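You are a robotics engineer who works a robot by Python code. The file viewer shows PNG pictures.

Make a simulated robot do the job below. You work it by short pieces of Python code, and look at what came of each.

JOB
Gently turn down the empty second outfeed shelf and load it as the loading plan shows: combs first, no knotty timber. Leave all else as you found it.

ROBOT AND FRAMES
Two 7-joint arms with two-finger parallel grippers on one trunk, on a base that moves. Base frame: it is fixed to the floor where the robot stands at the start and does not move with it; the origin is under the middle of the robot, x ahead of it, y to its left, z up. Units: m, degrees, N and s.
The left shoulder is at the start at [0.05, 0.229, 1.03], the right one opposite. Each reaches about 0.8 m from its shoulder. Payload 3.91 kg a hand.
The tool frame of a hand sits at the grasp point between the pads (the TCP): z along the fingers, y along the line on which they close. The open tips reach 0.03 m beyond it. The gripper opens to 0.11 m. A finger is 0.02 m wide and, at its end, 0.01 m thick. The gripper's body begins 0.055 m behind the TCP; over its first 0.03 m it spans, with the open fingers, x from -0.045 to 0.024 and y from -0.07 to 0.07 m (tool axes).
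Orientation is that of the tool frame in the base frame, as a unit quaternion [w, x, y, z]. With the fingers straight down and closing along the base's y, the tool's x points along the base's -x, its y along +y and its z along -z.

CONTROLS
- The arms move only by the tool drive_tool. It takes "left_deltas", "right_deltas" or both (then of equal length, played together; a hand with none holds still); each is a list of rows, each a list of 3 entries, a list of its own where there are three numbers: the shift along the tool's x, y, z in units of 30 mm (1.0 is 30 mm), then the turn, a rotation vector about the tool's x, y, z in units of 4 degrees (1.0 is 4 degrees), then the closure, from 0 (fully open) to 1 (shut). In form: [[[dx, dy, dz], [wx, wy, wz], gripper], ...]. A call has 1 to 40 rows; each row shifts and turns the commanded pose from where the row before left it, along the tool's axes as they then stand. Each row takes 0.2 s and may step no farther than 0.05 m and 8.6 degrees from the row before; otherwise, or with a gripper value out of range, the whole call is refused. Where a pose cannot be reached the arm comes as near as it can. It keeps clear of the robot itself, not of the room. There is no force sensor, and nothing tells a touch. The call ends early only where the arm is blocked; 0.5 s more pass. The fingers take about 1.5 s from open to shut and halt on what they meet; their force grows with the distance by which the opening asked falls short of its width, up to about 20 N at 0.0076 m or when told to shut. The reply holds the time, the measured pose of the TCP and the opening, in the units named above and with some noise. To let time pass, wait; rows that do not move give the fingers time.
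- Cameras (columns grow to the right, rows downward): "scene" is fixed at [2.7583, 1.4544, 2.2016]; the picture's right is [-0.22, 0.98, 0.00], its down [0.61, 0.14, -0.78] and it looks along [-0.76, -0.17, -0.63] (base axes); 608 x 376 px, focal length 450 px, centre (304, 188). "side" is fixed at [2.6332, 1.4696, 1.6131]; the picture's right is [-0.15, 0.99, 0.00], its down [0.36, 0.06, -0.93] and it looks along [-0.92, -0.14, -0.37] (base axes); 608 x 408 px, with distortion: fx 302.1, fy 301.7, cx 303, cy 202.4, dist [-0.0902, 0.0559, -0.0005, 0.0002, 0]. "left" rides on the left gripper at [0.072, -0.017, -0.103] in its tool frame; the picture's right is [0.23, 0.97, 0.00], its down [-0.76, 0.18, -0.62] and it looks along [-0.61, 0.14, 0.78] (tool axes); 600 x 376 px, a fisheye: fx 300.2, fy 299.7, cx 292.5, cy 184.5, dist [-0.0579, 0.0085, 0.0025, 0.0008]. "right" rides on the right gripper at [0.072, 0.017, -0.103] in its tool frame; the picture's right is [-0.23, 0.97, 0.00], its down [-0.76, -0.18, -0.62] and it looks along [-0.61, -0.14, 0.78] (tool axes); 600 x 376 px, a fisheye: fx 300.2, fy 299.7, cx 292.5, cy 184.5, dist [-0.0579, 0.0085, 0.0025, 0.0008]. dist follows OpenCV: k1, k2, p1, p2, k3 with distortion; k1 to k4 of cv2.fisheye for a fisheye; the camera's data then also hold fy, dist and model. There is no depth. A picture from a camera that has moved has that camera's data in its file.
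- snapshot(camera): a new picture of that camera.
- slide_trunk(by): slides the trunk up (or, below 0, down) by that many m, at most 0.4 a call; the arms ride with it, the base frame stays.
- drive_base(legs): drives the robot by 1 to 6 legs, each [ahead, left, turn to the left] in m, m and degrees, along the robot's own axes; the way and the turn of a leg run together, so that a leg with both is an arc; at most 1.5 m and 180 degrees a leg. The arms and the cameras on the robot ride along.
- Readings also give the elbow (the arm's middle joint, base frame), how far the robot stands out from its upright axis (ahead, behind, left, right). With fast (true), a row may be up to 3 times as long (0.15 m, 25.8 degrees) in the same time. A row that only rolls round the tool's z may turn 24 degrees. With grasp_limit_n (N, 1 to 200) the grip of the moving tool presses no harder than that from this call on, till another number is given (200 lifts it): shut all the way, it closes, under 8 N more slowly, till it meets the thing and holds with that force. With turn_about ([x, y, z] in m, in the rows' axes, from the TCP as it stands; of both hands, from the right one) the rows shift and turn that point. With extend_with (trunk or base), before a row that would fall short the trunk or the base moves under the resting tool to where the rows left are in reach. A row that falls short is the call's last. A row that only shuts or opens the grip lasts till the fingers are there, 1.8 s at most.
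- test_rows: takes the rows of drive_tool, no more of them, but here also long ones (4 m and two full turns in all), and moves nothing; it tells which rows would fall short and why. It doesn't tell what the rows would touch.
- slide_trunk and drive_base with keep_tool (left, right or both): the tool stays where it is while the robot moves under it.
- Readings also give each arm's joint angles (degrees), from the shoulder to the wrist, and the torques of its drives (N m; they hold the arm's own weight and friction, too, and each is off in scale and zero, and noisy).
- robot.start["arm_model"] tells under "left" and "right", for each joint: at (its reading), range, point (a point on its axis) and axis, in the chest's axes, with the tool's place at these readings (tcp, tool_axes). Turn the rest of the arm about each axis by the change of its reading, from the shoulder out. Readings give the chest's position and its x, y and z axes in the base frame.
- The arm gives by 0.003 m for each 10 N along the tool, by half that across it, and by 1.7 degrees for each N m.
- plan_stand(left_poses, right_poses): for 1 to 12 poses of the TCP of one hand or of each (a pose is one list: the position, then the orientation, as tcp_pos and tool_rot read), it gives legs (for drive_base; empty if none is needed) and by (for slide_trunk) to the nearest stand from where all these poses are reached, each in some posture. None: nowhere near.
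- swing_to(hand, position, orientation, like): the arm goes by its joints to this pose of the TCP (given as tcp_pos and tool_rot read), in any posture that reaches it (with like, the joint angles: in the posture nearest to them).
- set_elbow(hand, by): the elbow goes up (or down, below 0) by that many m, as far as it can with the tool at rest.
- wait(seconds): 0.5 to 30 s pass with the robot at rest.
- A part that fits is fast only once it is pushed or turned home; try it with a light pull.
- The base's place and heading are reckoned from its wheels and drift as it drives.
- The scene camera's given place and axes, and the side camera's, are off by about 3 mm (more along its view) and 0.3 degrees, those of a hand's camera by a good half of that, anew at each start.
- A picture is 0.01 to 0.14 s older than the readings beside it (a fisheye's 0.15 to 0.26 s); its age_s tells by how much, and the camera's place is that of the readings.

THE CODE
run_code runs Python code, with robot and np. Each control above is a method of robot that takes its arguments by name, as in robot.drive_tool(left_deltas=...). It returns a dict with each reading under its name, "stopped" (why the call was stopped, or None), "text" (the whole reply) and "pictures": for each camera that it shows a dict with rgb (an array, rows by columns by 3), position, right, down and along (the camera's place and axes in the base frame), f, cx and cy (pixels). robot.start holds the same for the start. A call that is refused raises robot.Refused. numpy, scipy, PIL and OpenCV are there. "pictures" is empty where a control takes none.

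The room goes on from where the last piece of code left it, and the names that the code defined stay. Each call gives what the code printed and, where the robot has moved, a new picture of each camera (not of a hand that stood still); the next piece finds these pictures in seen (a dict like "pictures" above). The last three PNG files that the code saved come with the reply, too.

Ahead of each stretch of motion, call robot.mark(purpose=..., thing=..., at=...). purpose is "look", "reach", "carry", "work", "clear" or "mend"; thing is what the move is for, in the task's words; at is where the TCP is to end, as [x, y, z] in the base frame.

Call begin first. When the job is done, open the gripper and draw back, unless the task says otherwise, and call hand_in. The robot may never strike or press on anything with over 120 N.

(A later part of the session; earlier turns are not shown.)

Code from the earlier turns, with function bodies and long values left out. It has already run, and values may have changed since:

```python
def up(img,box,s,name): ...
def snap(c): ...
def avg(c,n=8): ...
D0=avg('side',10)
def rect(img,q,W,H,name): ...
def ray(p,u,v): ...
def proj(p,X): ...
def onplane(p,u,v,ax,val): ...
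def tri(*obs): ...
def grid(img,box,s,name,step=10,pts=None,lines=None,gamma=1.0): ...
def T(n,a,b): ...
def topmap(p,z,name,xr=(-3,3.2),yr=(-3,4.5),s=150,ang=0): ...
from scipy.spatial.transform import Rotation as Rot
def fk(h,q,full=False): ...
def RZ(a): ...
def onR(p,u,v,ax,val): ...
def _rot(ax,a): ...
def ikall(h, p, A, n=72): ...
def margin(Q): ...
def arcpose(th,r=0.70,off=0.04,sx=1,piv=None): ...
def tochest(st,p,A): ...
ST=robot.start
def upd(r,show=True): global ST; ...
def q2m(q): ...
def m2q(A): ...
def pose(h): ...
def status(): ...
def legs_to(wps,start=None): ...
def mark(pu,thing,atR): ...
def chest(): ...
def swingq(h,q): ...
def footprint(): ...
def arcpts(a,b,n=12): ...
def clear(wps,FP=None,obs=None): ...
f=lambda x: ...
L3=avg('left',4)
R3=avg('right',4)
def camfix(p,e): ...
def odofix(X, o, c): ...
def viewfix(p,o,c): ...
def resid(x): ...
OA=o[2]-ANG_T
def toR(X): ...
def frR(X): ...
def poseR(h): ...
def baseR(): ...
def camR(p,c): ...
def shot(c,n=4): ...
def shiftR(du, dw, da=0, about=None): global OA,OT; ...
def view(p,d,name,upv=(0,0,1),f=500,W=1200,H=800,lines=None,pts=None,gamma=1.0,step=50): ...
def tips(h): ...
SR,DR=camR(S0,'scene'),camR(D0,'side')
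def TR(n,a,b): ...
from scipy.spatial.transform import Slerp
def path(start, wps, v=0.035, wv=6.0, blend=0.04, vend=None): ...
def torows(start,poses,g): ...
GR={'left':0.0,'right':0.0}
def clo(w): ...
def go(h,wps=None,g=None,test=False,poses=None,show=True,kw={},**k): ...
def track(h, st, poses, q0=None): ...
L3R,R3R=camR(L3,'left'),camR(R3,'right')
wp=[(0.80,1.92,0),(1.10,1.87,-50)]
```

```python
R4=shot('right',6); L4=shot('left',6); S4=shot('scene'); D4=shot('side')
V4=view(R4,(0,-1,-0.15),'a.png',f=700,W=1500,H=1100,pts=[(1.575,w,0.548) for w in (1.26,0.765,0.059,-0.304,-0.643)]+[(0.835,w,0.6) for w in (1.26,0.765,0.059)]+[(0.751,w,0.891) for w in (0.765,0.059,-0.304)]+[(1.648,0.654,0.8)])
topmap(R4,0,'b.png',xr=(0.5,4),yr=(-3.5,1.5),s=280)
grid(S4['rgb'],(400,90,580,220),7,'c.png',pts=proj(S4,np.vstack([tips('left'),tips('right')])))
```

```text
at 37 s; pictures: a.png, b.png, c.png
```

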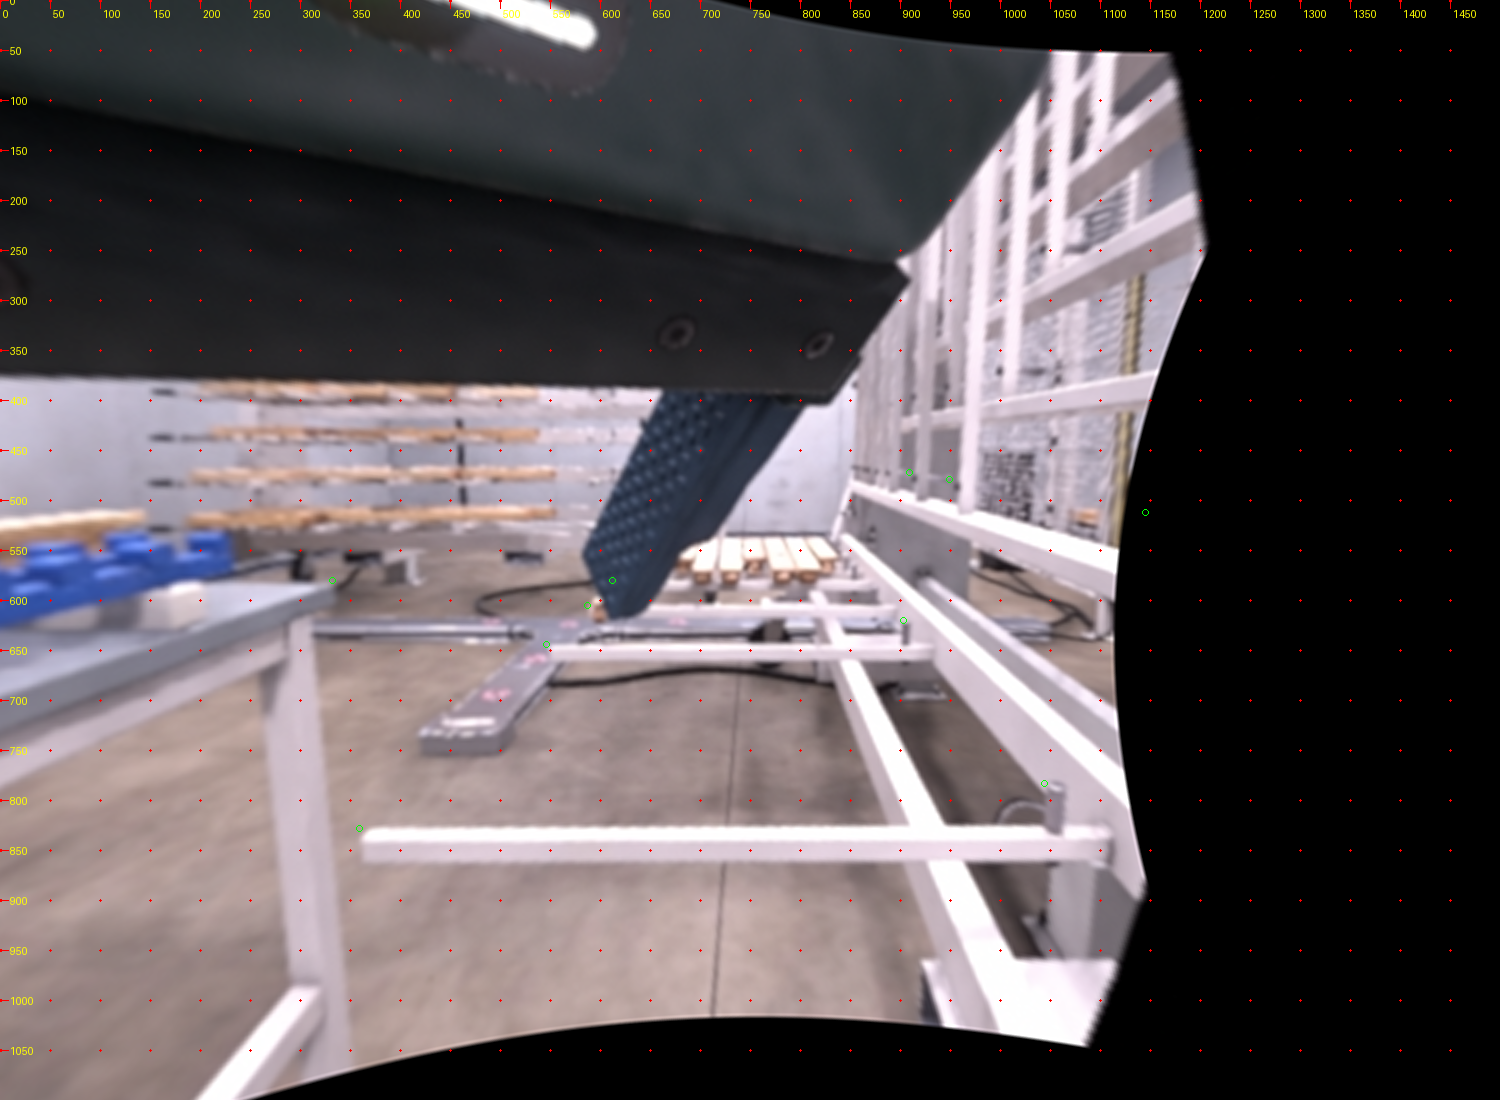

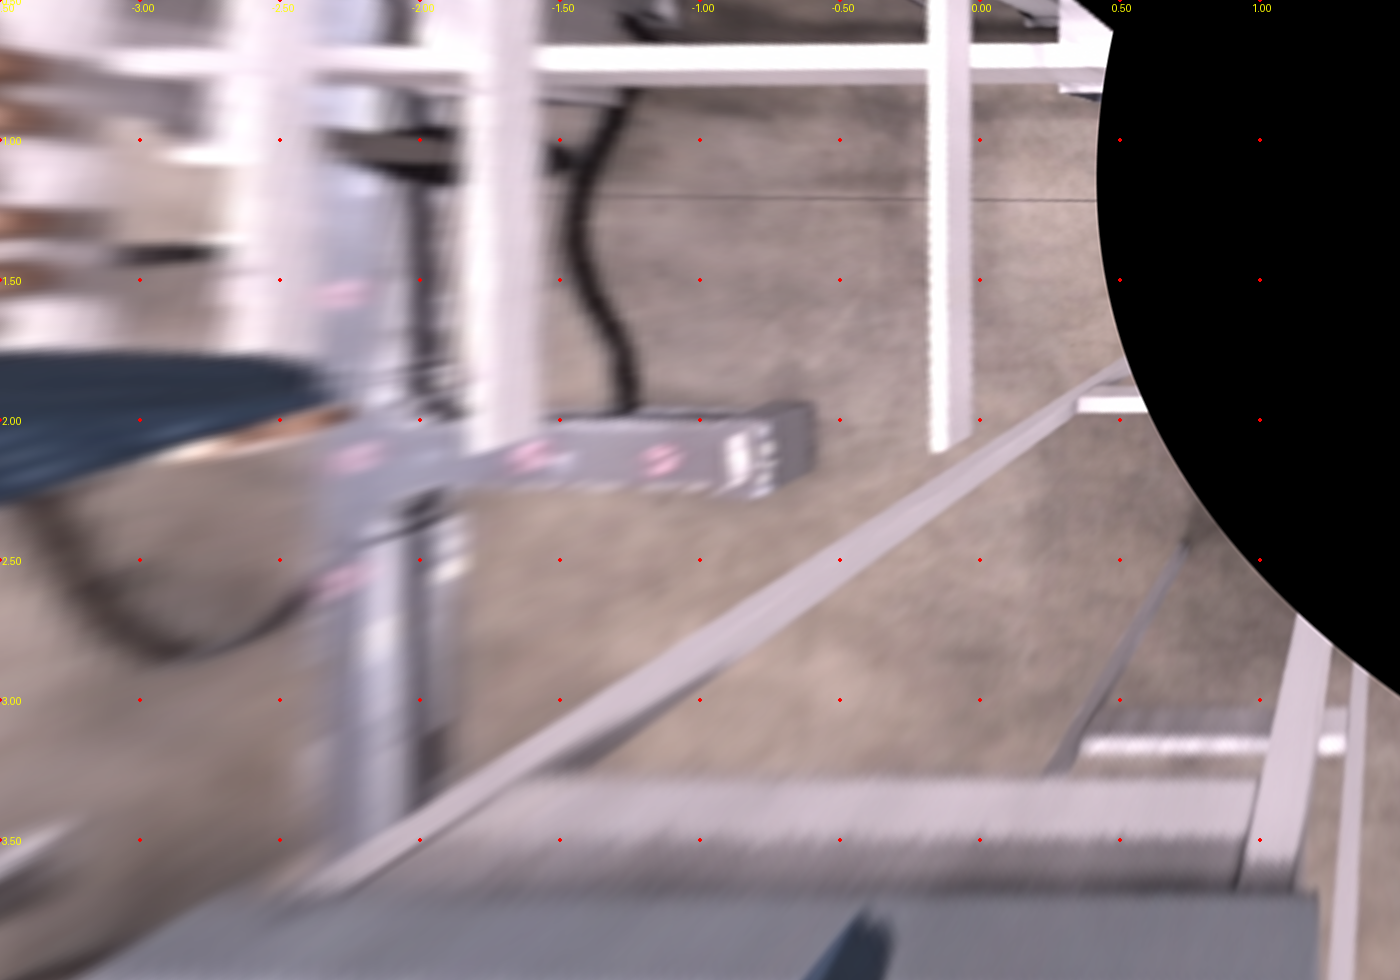

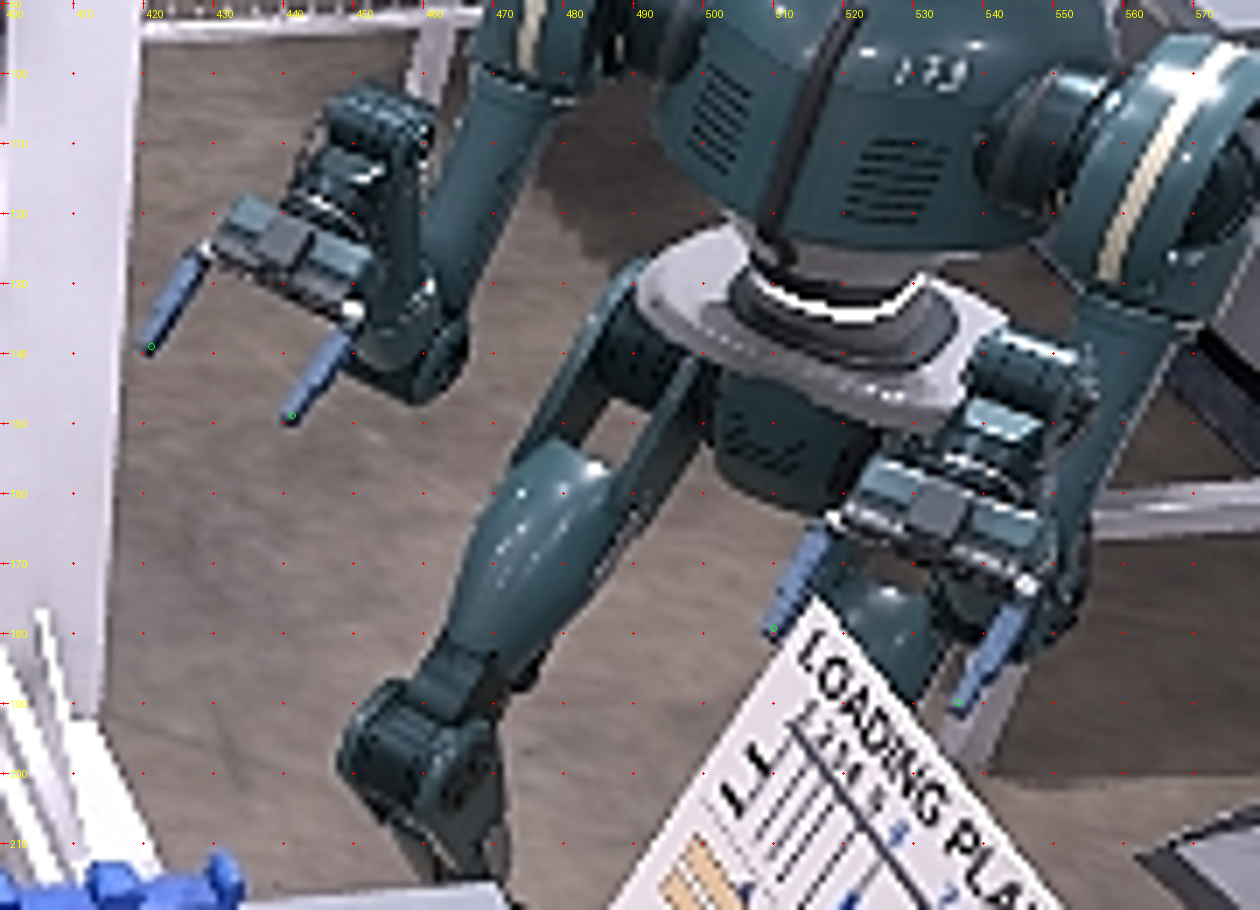

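```python
print(R4['position'])
for n,u,v,w in [('9 tip top near',363,842,0.775),('9 tip bot near',363,861,0.775),('9 root top',1100,840,0.775),('9 root bot',1100,862,0.775),('pin top',1057,786,0.765),('8 tip',548,650,0.069),('8 root',932,655,0.069),('8 pin',906,622,0.059),('s2 arm8 root L',958,513,0.069),('s2 arm8 root R',976,513,0.069),('s2 arm8 up',985,200,0.069),('s3 arm8 root',1009,392,0.069)]:
    print(n,onplane(V4,u,v,1,w))
view(R4,(-0.5,-1,-0.15),'a.png',f=1400,W=1400,H=1200);
view(R4,(1,-0.9,-0.05),'b.png',f=1500,W=1400,H=600);
view(L4,(0.3,-1,-0.1),'c.png',f=1500,W=1400,H=600);
```

```text
[1.151  1.4712 0.9584]
9 tip top near [1.5662 0.775  0.5372]
9 tip bot near [1.568  0.775  0.5151]
9 root top [0.7757 0.775  0.5395]
9 root bot [0.7738 0.775  0.5139]
pin top [0.8211 0.765  0.596 ]
8 tip [1.5691 0.069  0.5388]
8 root [0.7739 0.069  0.528 ]
8 pin [0.8278 0.059  0.5957]
s2 arm8 root L [0.733  0.069  0.8233]
s2 arm8 root R [0.6968 0.069  0.8233]
s2 arm8 up [0.7082 0.069  1.4149]
s3 arm8 root [0.6435 0.069  1.0611]
at 37 s; pictures: a.png, b.png, c.png
```

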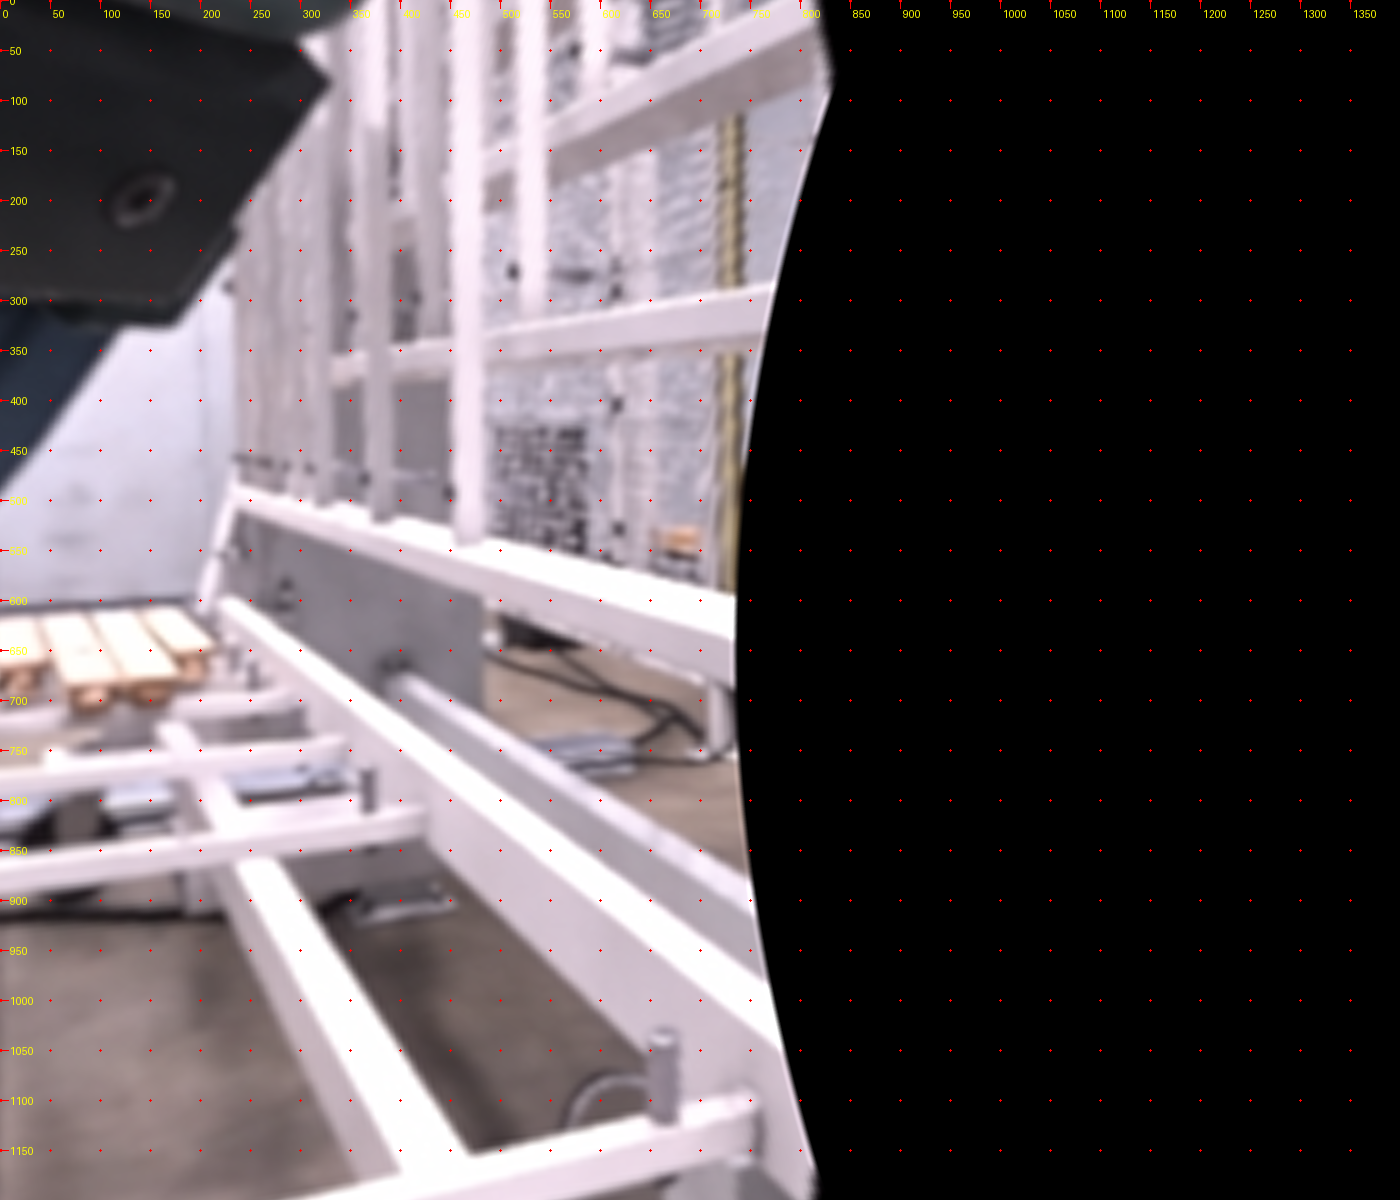

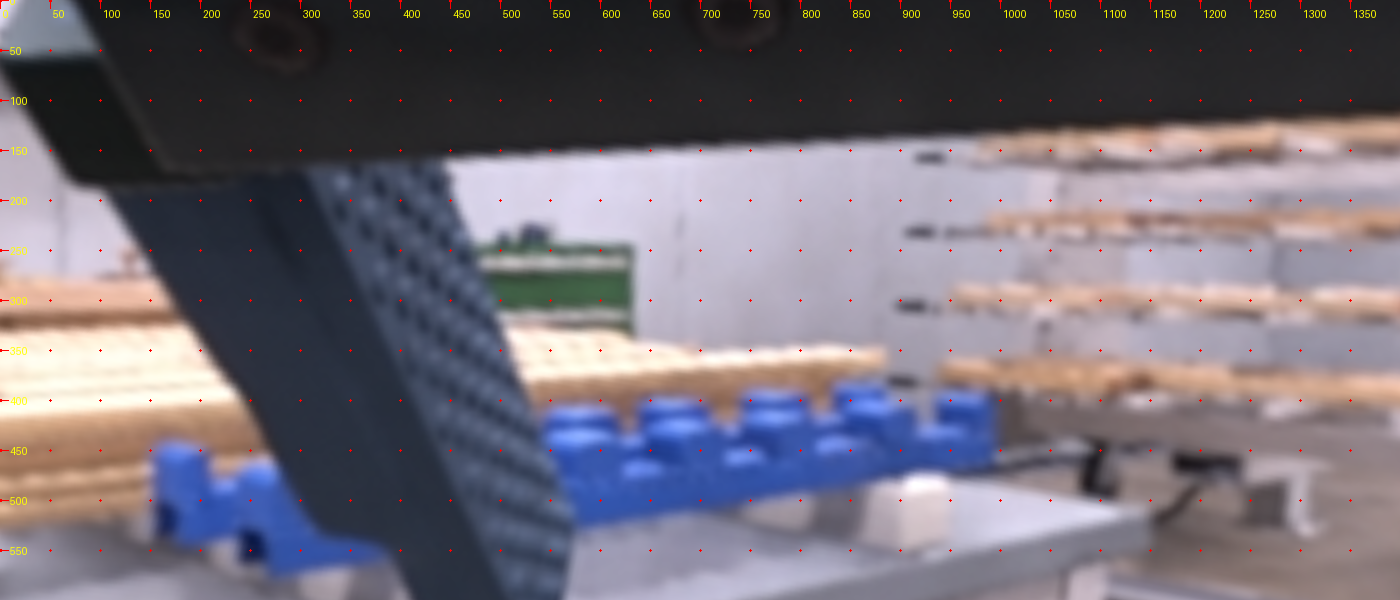

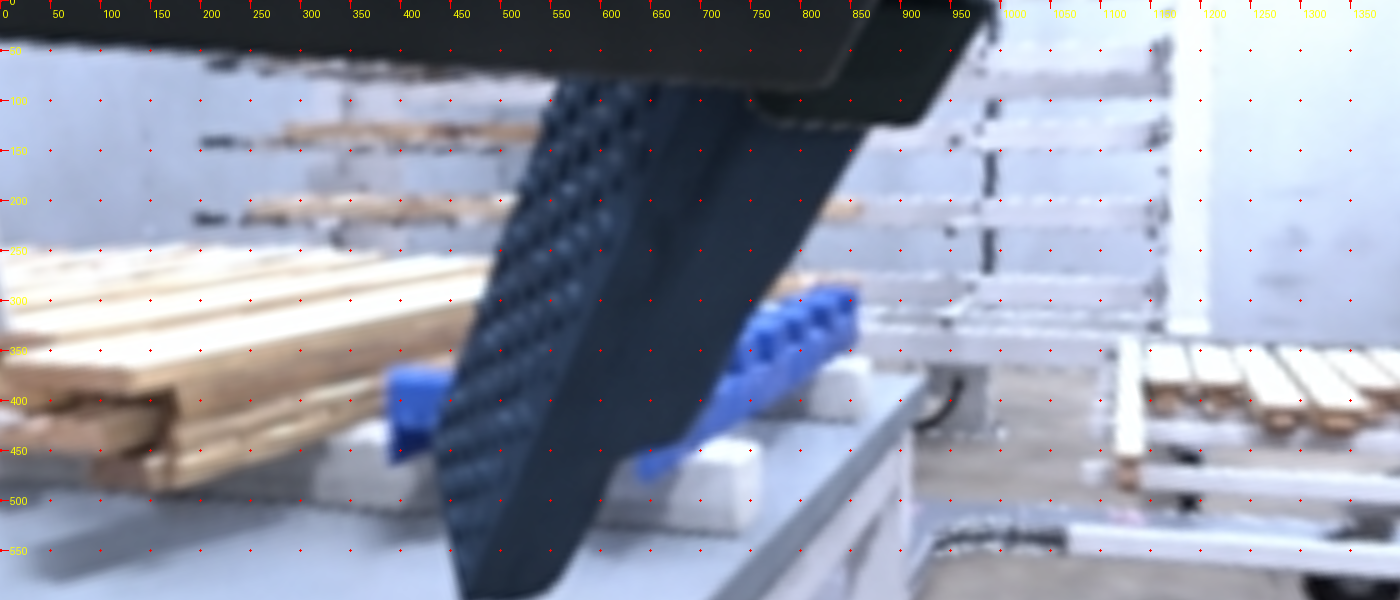

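```python
PIV=np.array([0.68,1.26,0.805]); RG=0.68
def AP(th,dw=0,r=None):
    p,A=arcpose(th,r=RG if r is None else r,off=0.044,sx=-1,piv=PIV); return p+[0,dw,0],A
s=poseR('right'); pg,Ag=AP(-2,0.13)
def mixA(A,B,t): return Slerp([0,1],Rot.from_matrix([A,B]))(t).as_matrix()
wps=[(np.array([1.17,1.31,1.27]),mixA(s[1],Ag,0.6)),(np.array([0.93,1.36,1.48]),Ag),(pg,Ag)]
ps=path(s,wps,v=0.042); print(len(ps))
b=baseR(); stq=(b[0],b[1],b[2],ST['chest position'][2])
m,H=track('right',stq,ps+[AP(-2,0.06),AP(-2)]+[AP(t) for t in np.linspace(0,92,14)]); print(m); print(H[::3].round(2))
go('right',poses=ps,test=True);
go('right',poses=ps[2::3]+[pg_ for pg_ in [AP(-2,0.13),AP(-2)]]+[AP(t) for t in np.linspace(0,92,24)],test=True);
```

```text
25
2.7776107038024627
[[  20.51  -13.41    6.91  134.69  -11.1  -104.2   -16.01    0.17   -0.16   -0.28]
 [  35.22  -13.46    6.53  135.94  -19.97 -111.4   -17.15    0.24   -0.16   -0.24]
 [  57.04  -20.06   10.46  130.45  -37.19 -110.45  -26.55    0.31   -0.13   -0.14]
 [  75.32  -17.97   12.3   121.52  -45.01 -107.62  -27.66    0.34   -0.14   -0.06]
 [  94.17  -18.68   21.01  119.09  -54.09 -104.5   -40.23    0.34   -0.14    0.04]
 [ 115.93  -19.57   32.45  111.81  -63.11  -94.96  -50.97    0.31   -0.14    0.14]
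 [ 140.85  -19.48   49.77  103.53  -73.54  -81.87  -63.08    0.23   -0.14    0.24]
 [ 166.5   -11.8    65.82   93.66  -86.27  -72.45  -74.93    0.11   -0.18    0.3 ]
 [ 164.65    0.8    54.25   85.55  -78.18  -83.88  -75.33    0.12   -0.25    0.3 ]
 [ 166.19    4.33   77.82   75.51  -82.79  -59.88  -75.15    0.12   -0.27    0.3 ]
 [ 113.36  -16.37   44.68  106.12  -54.24  -77.99  -73.62    0.32   -0.16    0.13]
 [  63.86  -14.61    7.41  114.6   -49.53  -79.14  -49.88    0.33   -0.15   -0.11]
 [  34.52  -15.22   -8.5    99.69  -68.01  -62.31  -27.85    0.24   -0.14   -0.23]
 [  25.83  -16.85   -4.95   61.86 -103.01  -52.26    5.35    0.2    -0.14   -0.26]]
25 rows: every row is in reach
34 rows: every row is in reach
at 37 s; pictures: scene, side
```

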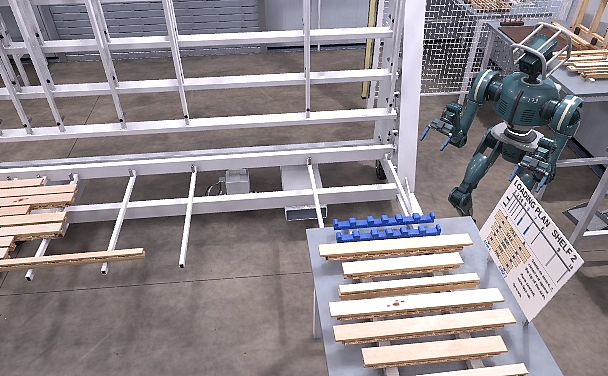

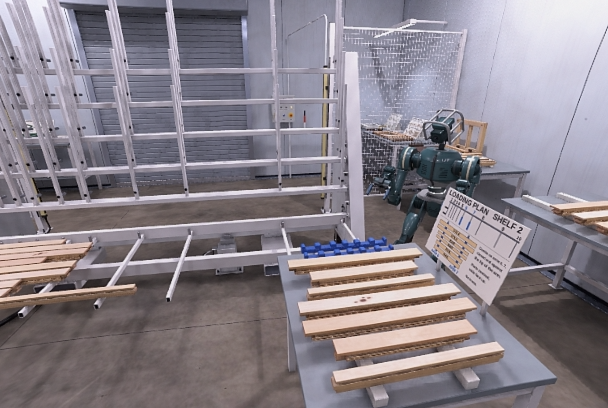

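```python
mark('reach','second outfeed shelf',AP(-2)[0])
r=go('right',poses=ps,g=clo(0.06)); print(toR(ST['right_elbow']))
R5=shot('right',5); S5=shot('scene'); D5=shot('side')
V5=view(R5,(0,-1,0.5),'a.png',f=700,W=1400,H=1000,lines=[[AP(-2,0,r=r_)[0] for r_ in (0.5,0.82)]])
grid(D5['rgb'],(310,40,450,180),7,'b.png',pts=proj(D5,tips('right')))
```

```text
t 42.8 baseR [  1.0994   1.8693 -49.8361] chest z 1.0998 out [0.491, 0.295, 0.309, 0.667]
  left [1.5824 1.6684 0.9423] x [-0.416  0.523 -0.744] z [ 0.501 -0.551 -0.667] w 0.11 q [18.1, 1.8, 0.1, 134.8, -0.2, -104.8, -0.1] tq [7.61, -0.33, 0.7, 3.31, -0.01, 0.71, -0.01]
  right [0.6992 1.3901 1.4845] x [ 0.035 -0.    -0.999] z [ 0.001 -1.     0.   ] w 0.06 q [152.4, 13.8, 36.0, 85.2, -58.2, -101.1, -68.9] tq [0.97, -9.19, -2.3, -5.81, 1.35, 0.31, 0.05]
  miss [-0.0011  0.0001 -0.0016] ang [-0.02 -0.03  0.03] 
[0.9734 1.5352 1.3737]
at 43 s; pictures: scene, right, side, a.png, b.png
```

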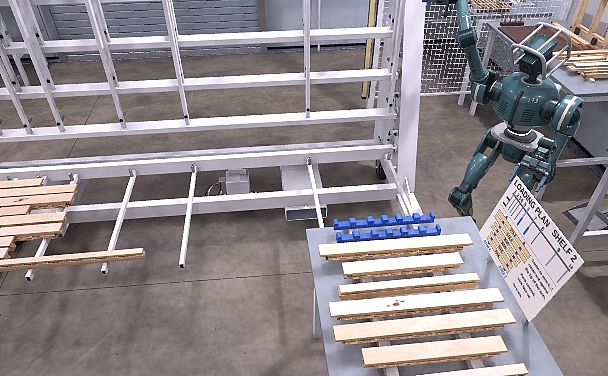

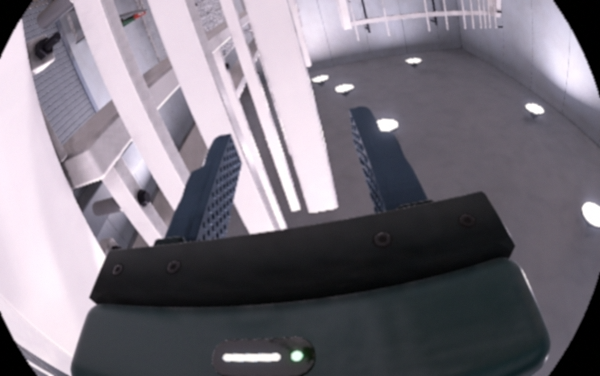

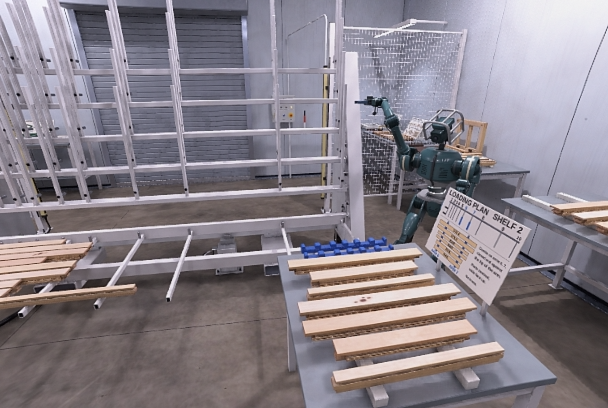

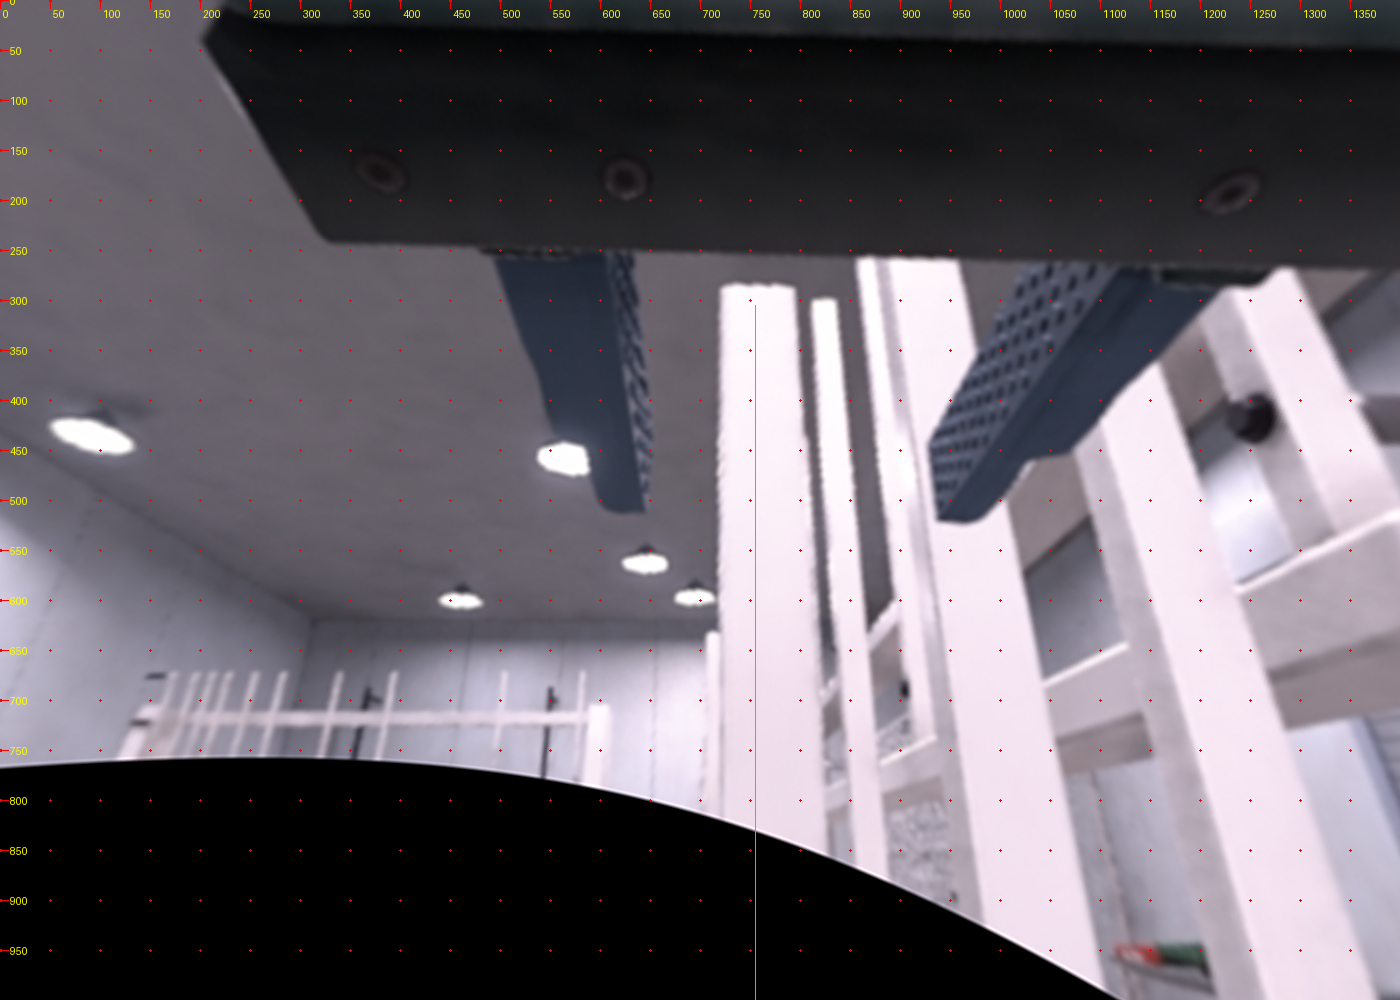

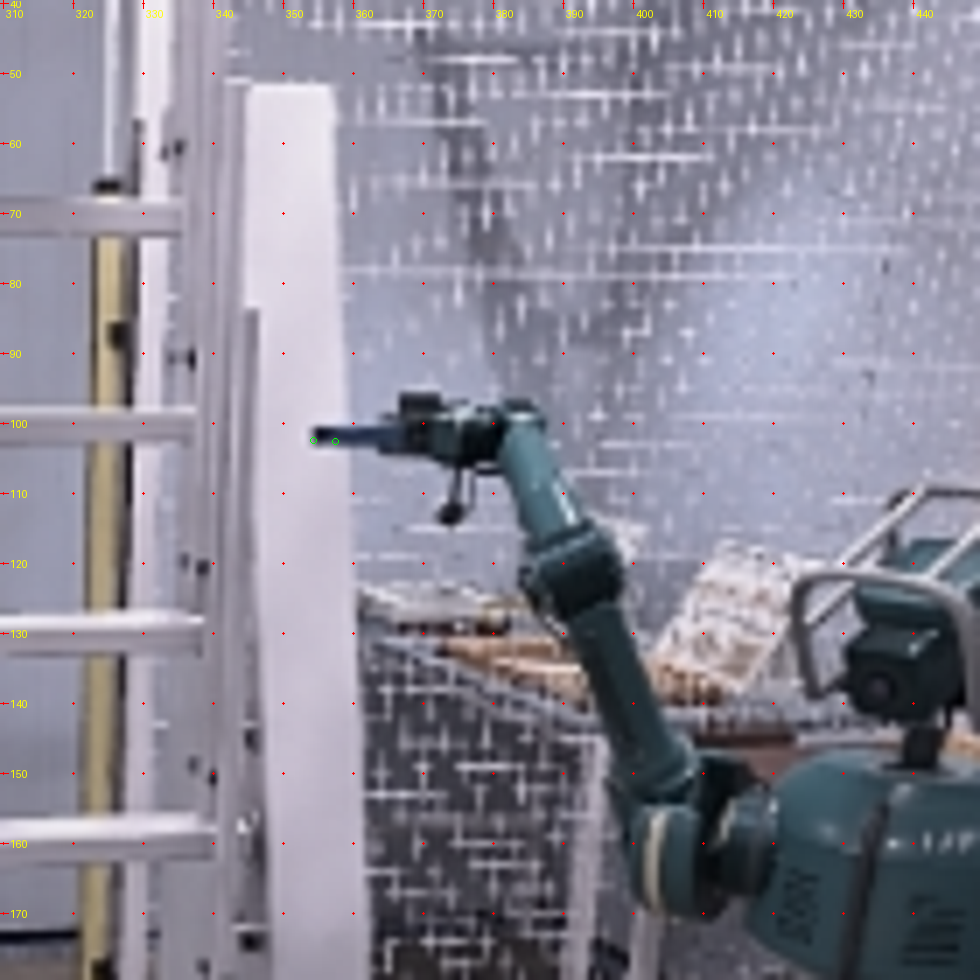

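```python
for w in (1.26,1.272,1.285):
    print(w,[onplane(V5,u,v,1,w) for u,v in [(722,286),(795,286),(719,700),(819,700),(893,300),(963,300),(948,700),(1045,700)]])
print(R5['position'], toR(ST['right_elbow']))
```

```text
1.26 [array([0.7095, 1.26  , 1.6372]), array([0.6771, 1.26  , 1.6372]), array([0.713 , 1.26  , 1.4575]), array([0.6802, 1.26  , 1.4575]), array([0.6347, 1.26  , 1.6291]), array([0.604 , 1.26  , 1.6291]), array([0.6377, 1.26  , 1.4575]), array([0.6059, 1.26  , 1.4575])]
1.272 [array([0.71  , 1.272 , 1.6257]), array([0.6793, 1.272 , 1.6257]), array([0.7134, 1.272 , 1.4553]), array([0.6822, 1.272 , 1.4553]), array([0.639 , 1.272 , 1.6181]), array([0.6099, 1.272 , 1.6181]), array([0.6419, 1.272 , 1.4553]), array([0.6116, 1.272 , 1.4553])]
1.285 [array([0.7106, 1.285 , 1.6134]), array([0.6816, 1.285 , 1.6134]), array([0.7137, 1.285 , 1.4528]), array([0.6843, 1.285 , 1.4528]), array([0.6437, 1.285 , 1.6061]), array([0.6162, 1.285 , 1.6061]), array([0.6464, 1.285 , 1.4528]), array([0.6179, 1.285 , 1.4528])]
[0.7193 1.4953 1.4134] [0.9734 1.5352 1.3737]
at 43 s; pictures: none, as the robot has not moved
```

```python
PIV=np.array([0.677,1.258,0.805])
print(AP(-2)[0])
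s=poseR('right'); ps=path(s,[AP(-2,0.07),(*AP(-2),0.6)],v=0.03)
G=[clo(0.046)]*len(ps)
r=go('right',poses=ps,g=G)
R6=shot('right',3)
view(R6,(0,-1,0.5),'a.png',f=700,W=1400,H=1000);
```

```text
[0.6972 1.258  1.4861]
t 44.9 baseR [  1.0994   1.8693 -49.8361] chest z 1.1002 out [0.491, 0.295, 0.309, 0.748]
  left [1.5824 1.6683 0.9422] x [-0.416  0.523 -0.744] z [ 0.501 -0.551 -0.667] w 0.11 q [18.0, 1.8, 0.1, 134.8, -0.2, -104.7, -0.1] tq [7.68, -0.54, 1.19, 3.13, 0.05, 0.71, 0.02]
  right [0.6976 1.2574 1.4885] x [ 0.035 -0.    -0.999] z [ 0.005 -1.     0.001] w 0.0458 q [146.3, 21.2, 45.5, 69.4, -50.3, -84.4, -61.9] tq [2.18, -10.44, -2.91, -4.53, 1.33, 0.35, -0.08]
  miss [ 0.0004 -0.0006  0.0024] ang [-0.03 -0.03  0.26]
at 45 s; pictures: scene, right, side, a.png
```

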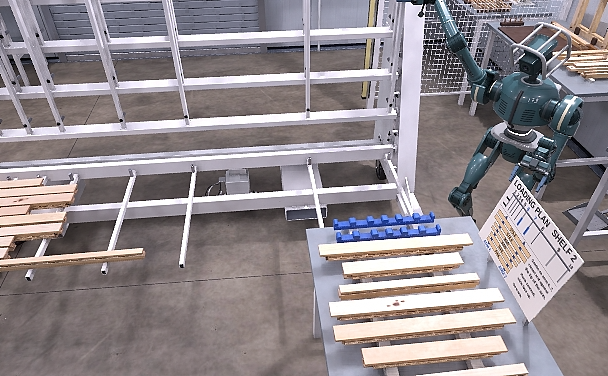

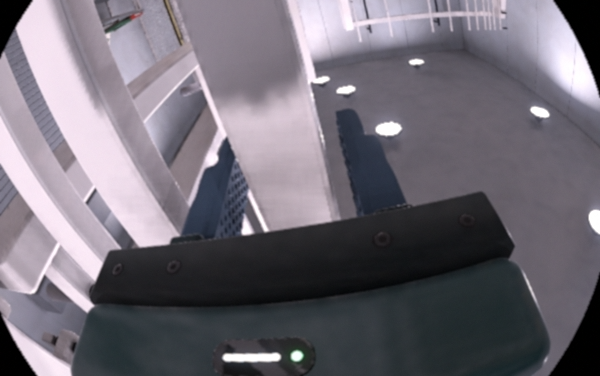

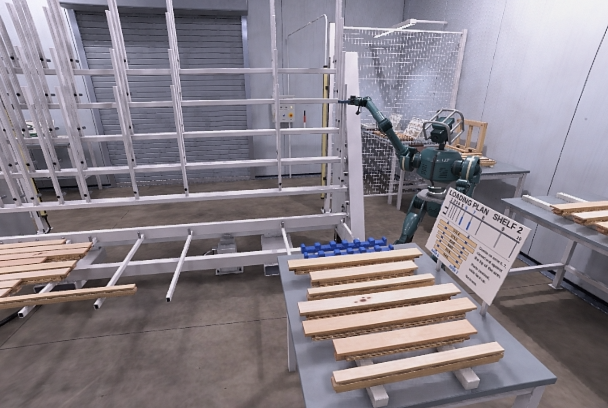

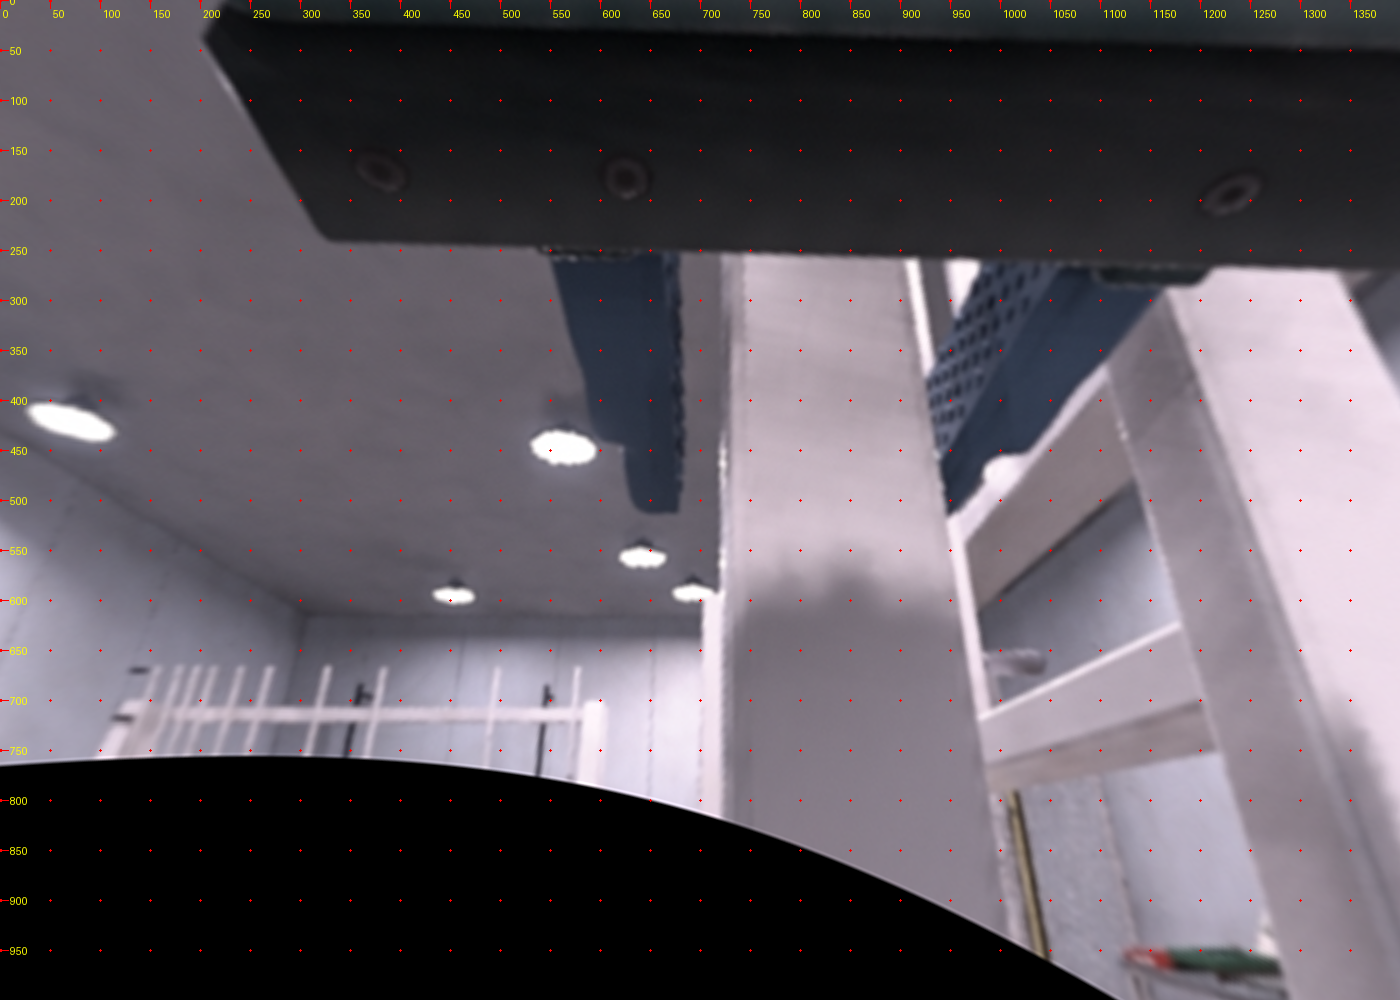

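```python
mark('work','second outfeed shelf',AP(90)[0])
r=upd(robot.drive_tool(right_deltas=[[[0,0,0],[0,0,0],clo(0.026)]])); GR['right']=clo(0.026)
ps=[AP(t) for t in (-1.8,-1.4,-0.8,0,1,2,3.2,4.5,5.6,6.5,7)]
r=go('right',poses=ps)
```

```text
t 45.9 baseR [  1.0994   1.8693 -49.8361] chest z 1.1002 out [0.491, 0.295, 0.309, 0.742]
  left [1.5824 1.6684 0.9423] x [-0.416  0.523 -0.744] z [ 0.501 -0.551 -0.667] w 0.11 q [18.0, 1.8, 0.1, 134.8, -0.2, -104.7, -0.1] tq [8.03, -0.19, 0.79, 3.35, 0.04, 0.74, 0.01]
  right [0.6981 1.2574 1.4886] x [ 0.03  -0.003 -1.   ] z [ 0.001 -1.     0.003] w 0.0305 q [146.1, 21.1, 45.5, 69.6, -50.1, -84.3, -62.3] tq [2.85, -10.73, -2.97, -4.41, 0.97, 0.41, 0.03]
t 48.7 baseR [  1.0994   1.8693 -49.8361] chest z 1.0987 out [0.492, 0.295, 0.311, 0.652]
  left [1.5849 1.6694 0.9414] x [-0.42   0.522 -0.743] z [ 0.5   -0.551 -0.669] w 0.11 q [18.1, 1.8, 0.1, 134.8, -0.2, -104.8, -0.1] tq [7.2, -0.55, 0.69, 2.98, 0.01, 0.78, 0.04]
  right [0.8158 1.2589 1.4724] x [-0.135  0.006 -0.991] z [ 0.003 -1.    -0.006] w 0.0312 q [131.1, 7.0, 45.0, 88.3, -49.5, -86.7, -67.8] tq [7.93, 4.51, -4.33, -0.85, 0.43, 3.28, 0.07]
  miss [ 0.0123  0.0009 -0.0022] ang [0.35 0.78 0.16]
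at 49 s; pictures: scene, right, side
```

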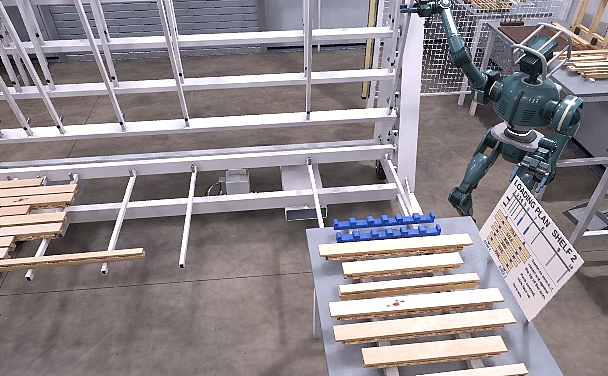

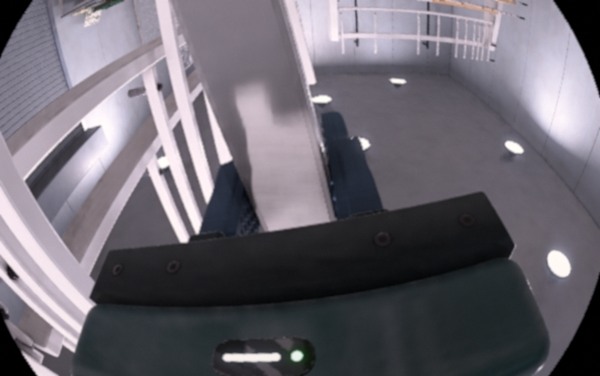

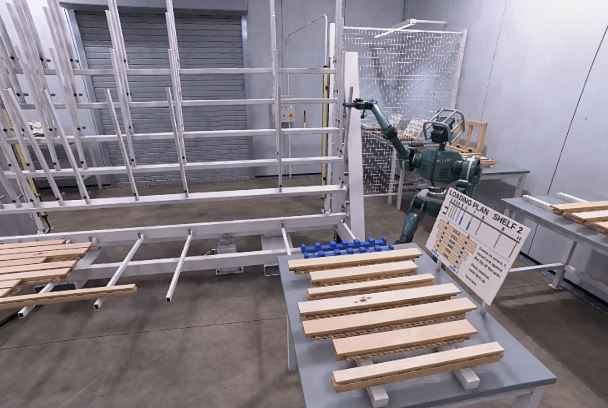

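```python
def jac(h,q):
    p,A,pts=fk(h,q,True); Jv=[];Jw=[]
    for i in range(7):
        q2=np.array(q,float); q2[i]+=0.01; p2,A2=fk(h,q2); a=Rot.from_matrix(A2@A.T).as_rotvec()/np.radians(0.01); Jw.append(a); Jv.append(np.cross(a,p-pts[i]))
    return np.array(Jv).T,np.array(Jw).T,p,A,pts
def gravreg(h,q):
    Jv,Jw,p,A,pts=jac(h,q); cols=[]
    for c,n in [((pts[1]+pts[3])/2,3),((pts[3]+pts[5])/2,5),(pts[5],5),(p-0.1*A[:,2],7)]:
        cols.append([np.cross(Jw[:,i],c-pts[i])[2]*9.81 if i<n else 0 for i in range(7)])
    return np.array(cols).T
GD={'right':[([131.0,37.4,-87.0,91.3,-54.1,115.2,-116.9],[7.0,-2.0,3.4,-4.0,0.09,-0.02,-0.03]),([40.9,56.8,-41.7,134.9,31.7,-87.2,57.1],[5.8,5.8,3.8,1.5,-0.8,0.3,-0.05]),([18.2,1.8,0.2,134.8,0,-105.1,-0.2],[5.6,0.6,0.15,4.4,-0.04,0.5,-0.02]),([152.4,13.8,36.0,85.2,-58.2,-101.1,-68.9],[0.97,-9.19,-2.3,-5.81,1.35,0.31,0.05]),([146.3,21.2,45.5,69.4,-50.3,-84.4,-61.9],[2.18,-10.44,-2.91,-4.53,1.33,0.35,-0.08])]}
Y=np.vstack([gravreg('right',q) for q,t in GD['right']]); tt=np.concatenate([t for q,t in GD['right']])
MASS=np.linalg.lstsq(Y,tt,rcond=None)[0]; print(MASS,(Y@MASS-tt).reshape(-1,7).round(2))
SIG=np.array([0.8,0.8,0.5,0.6,0.15,0.2,0.06])
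def wrench(h,st=None):
    st=ST if st is None else st
    q=st[h+'_joint angles']; t=np.array(st[h+'_joint torques'])-gravreg(h,q)@MASS; Jv,Jw,p,A,pts=jac(h,q)
    M=-np.hstack([Jv.T,Jw.T])/SIG[:,None]; M=np.vstack([M,np.hstack([np.zeros((3,3)),np.eye(3)/0.5])])
    f=np.linalg.lstsq(M,np.r_[t/SIG,0,0,0],rcond=None)[0]; R=RZ(st['robot x, y, heading'][2]+OA)
    print('  force on hand room',(R@f[:3]).round(1),'tool',(A.T@f[:3]).round(1),'moment tool',(A.T@f[3:]).round(2)); return R@f[:3]
wrench('right')
D6=shot('side'); grid(D6['rgb'],(0,40,400,260),3.8,'a.png',step=20)
```

```text
[ 9.0262 -5.5777  3.9289  0.7456] [[ 2.38  0.79  1.19  1.21 -0.49  0.02  0.03]
 [ 1.87 -2.5   1.05  0.18 -0.12 -0.05  0.05]
 [ 1.84 -0.35  0.   -1.06  0.   -0.01  0.02]
 [-0.    3.18 -0.52  1.5  -0.5  -0.09 -0.05]
 [ 1.    2.9  -0.63  1.14 -0.41 -0.06  0.08]]
  force on hand room [16.5  7.2 -4.4] tool [ 2.2 17.  -7. ] moment tool [ 0.2   0.22 -0.07]
at 49 s; pictures: a.png
```

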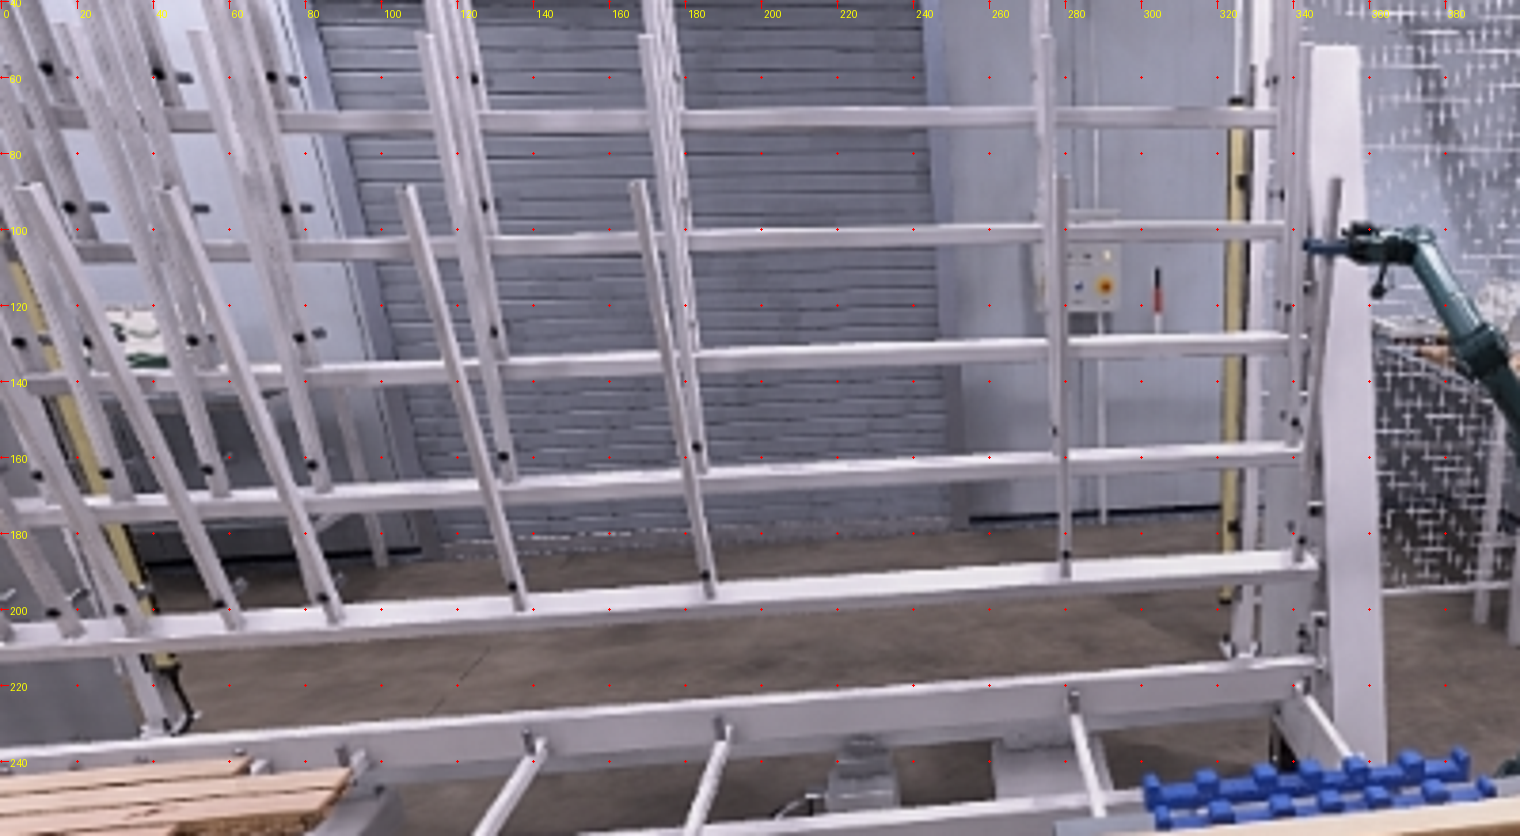

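```python
def arcstate():
    p,A=poseR('right'); d=p-PIV; r_=np.sqrt(d[0]**2+d[2]**2-0.044**2); th=np.degrees(np.arctan2(d[0],d[2])-np.arctan2(0.044,r_)); print('  theta',round(th,1),'r',round(r_,4)); return th
def ease(a,b,vmax,acc=3):
    n=int(np.ceil(abs(b-a)/vmax))+acc; v=np.minimum(1,np.minimum(np.arange(1,n+1),np.arange(n,0,-1))/(acc+1)); return a+(b-a)*np.cumsum(v)/v.sum()
t0=arcstate()
r=go('right',poses=[AP(t) for t in ease(t0,25,1.8)]); arcstate(); wrench('right'); print(ST['chest axes'])
```

```text
theta 8.0 r 0.6803
t 51.8 baseR [  1.0994   1.8693 -49.8361] chest z 1.101 out [0.493, 0.295, 0.311, 0.503]
  left [1.5862 1.6696 0.9405] x [-0.421  0.522 -0.741] z [ 0.498 -0.55  -0.671] w 0.11 q [17.8, 1.8, 0.1, 134.8, -0.2, -104.5, -0.1] tq [7.61, -0.71, 0.85, 2.97, -0.01, 0.86, 0.08]
  right [1.0138 1.2566 1.3988] x [-0.437 -0.002 -0.899] z [ 0.006 -1.    -0.001] w 0.0367 q [99.1, -11.9, 32.4, 110.1, -46.7, -85.2, -66.9] tq [16.54, 19.43, -3.22, 5.14, -1.18, 6.25, 0.37]
  miss [ 0.0096 -0.0014 -0.0039] ang [0.06 0.91 0.36] 
  theta 25.9 r 0.6813
  force on hand room [ 33.2  11.5 -15.6] tool [ -0.2  36.8 -11.1] moment tool [ 0.57  0.47 -0.35]
[[0.8444, -0.5357, -0.004], [0.5357, 0.8444, -0.0039], [0.0055, 0.0012, 1.0]]
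at 52 s; pictures: scene, right, side
```

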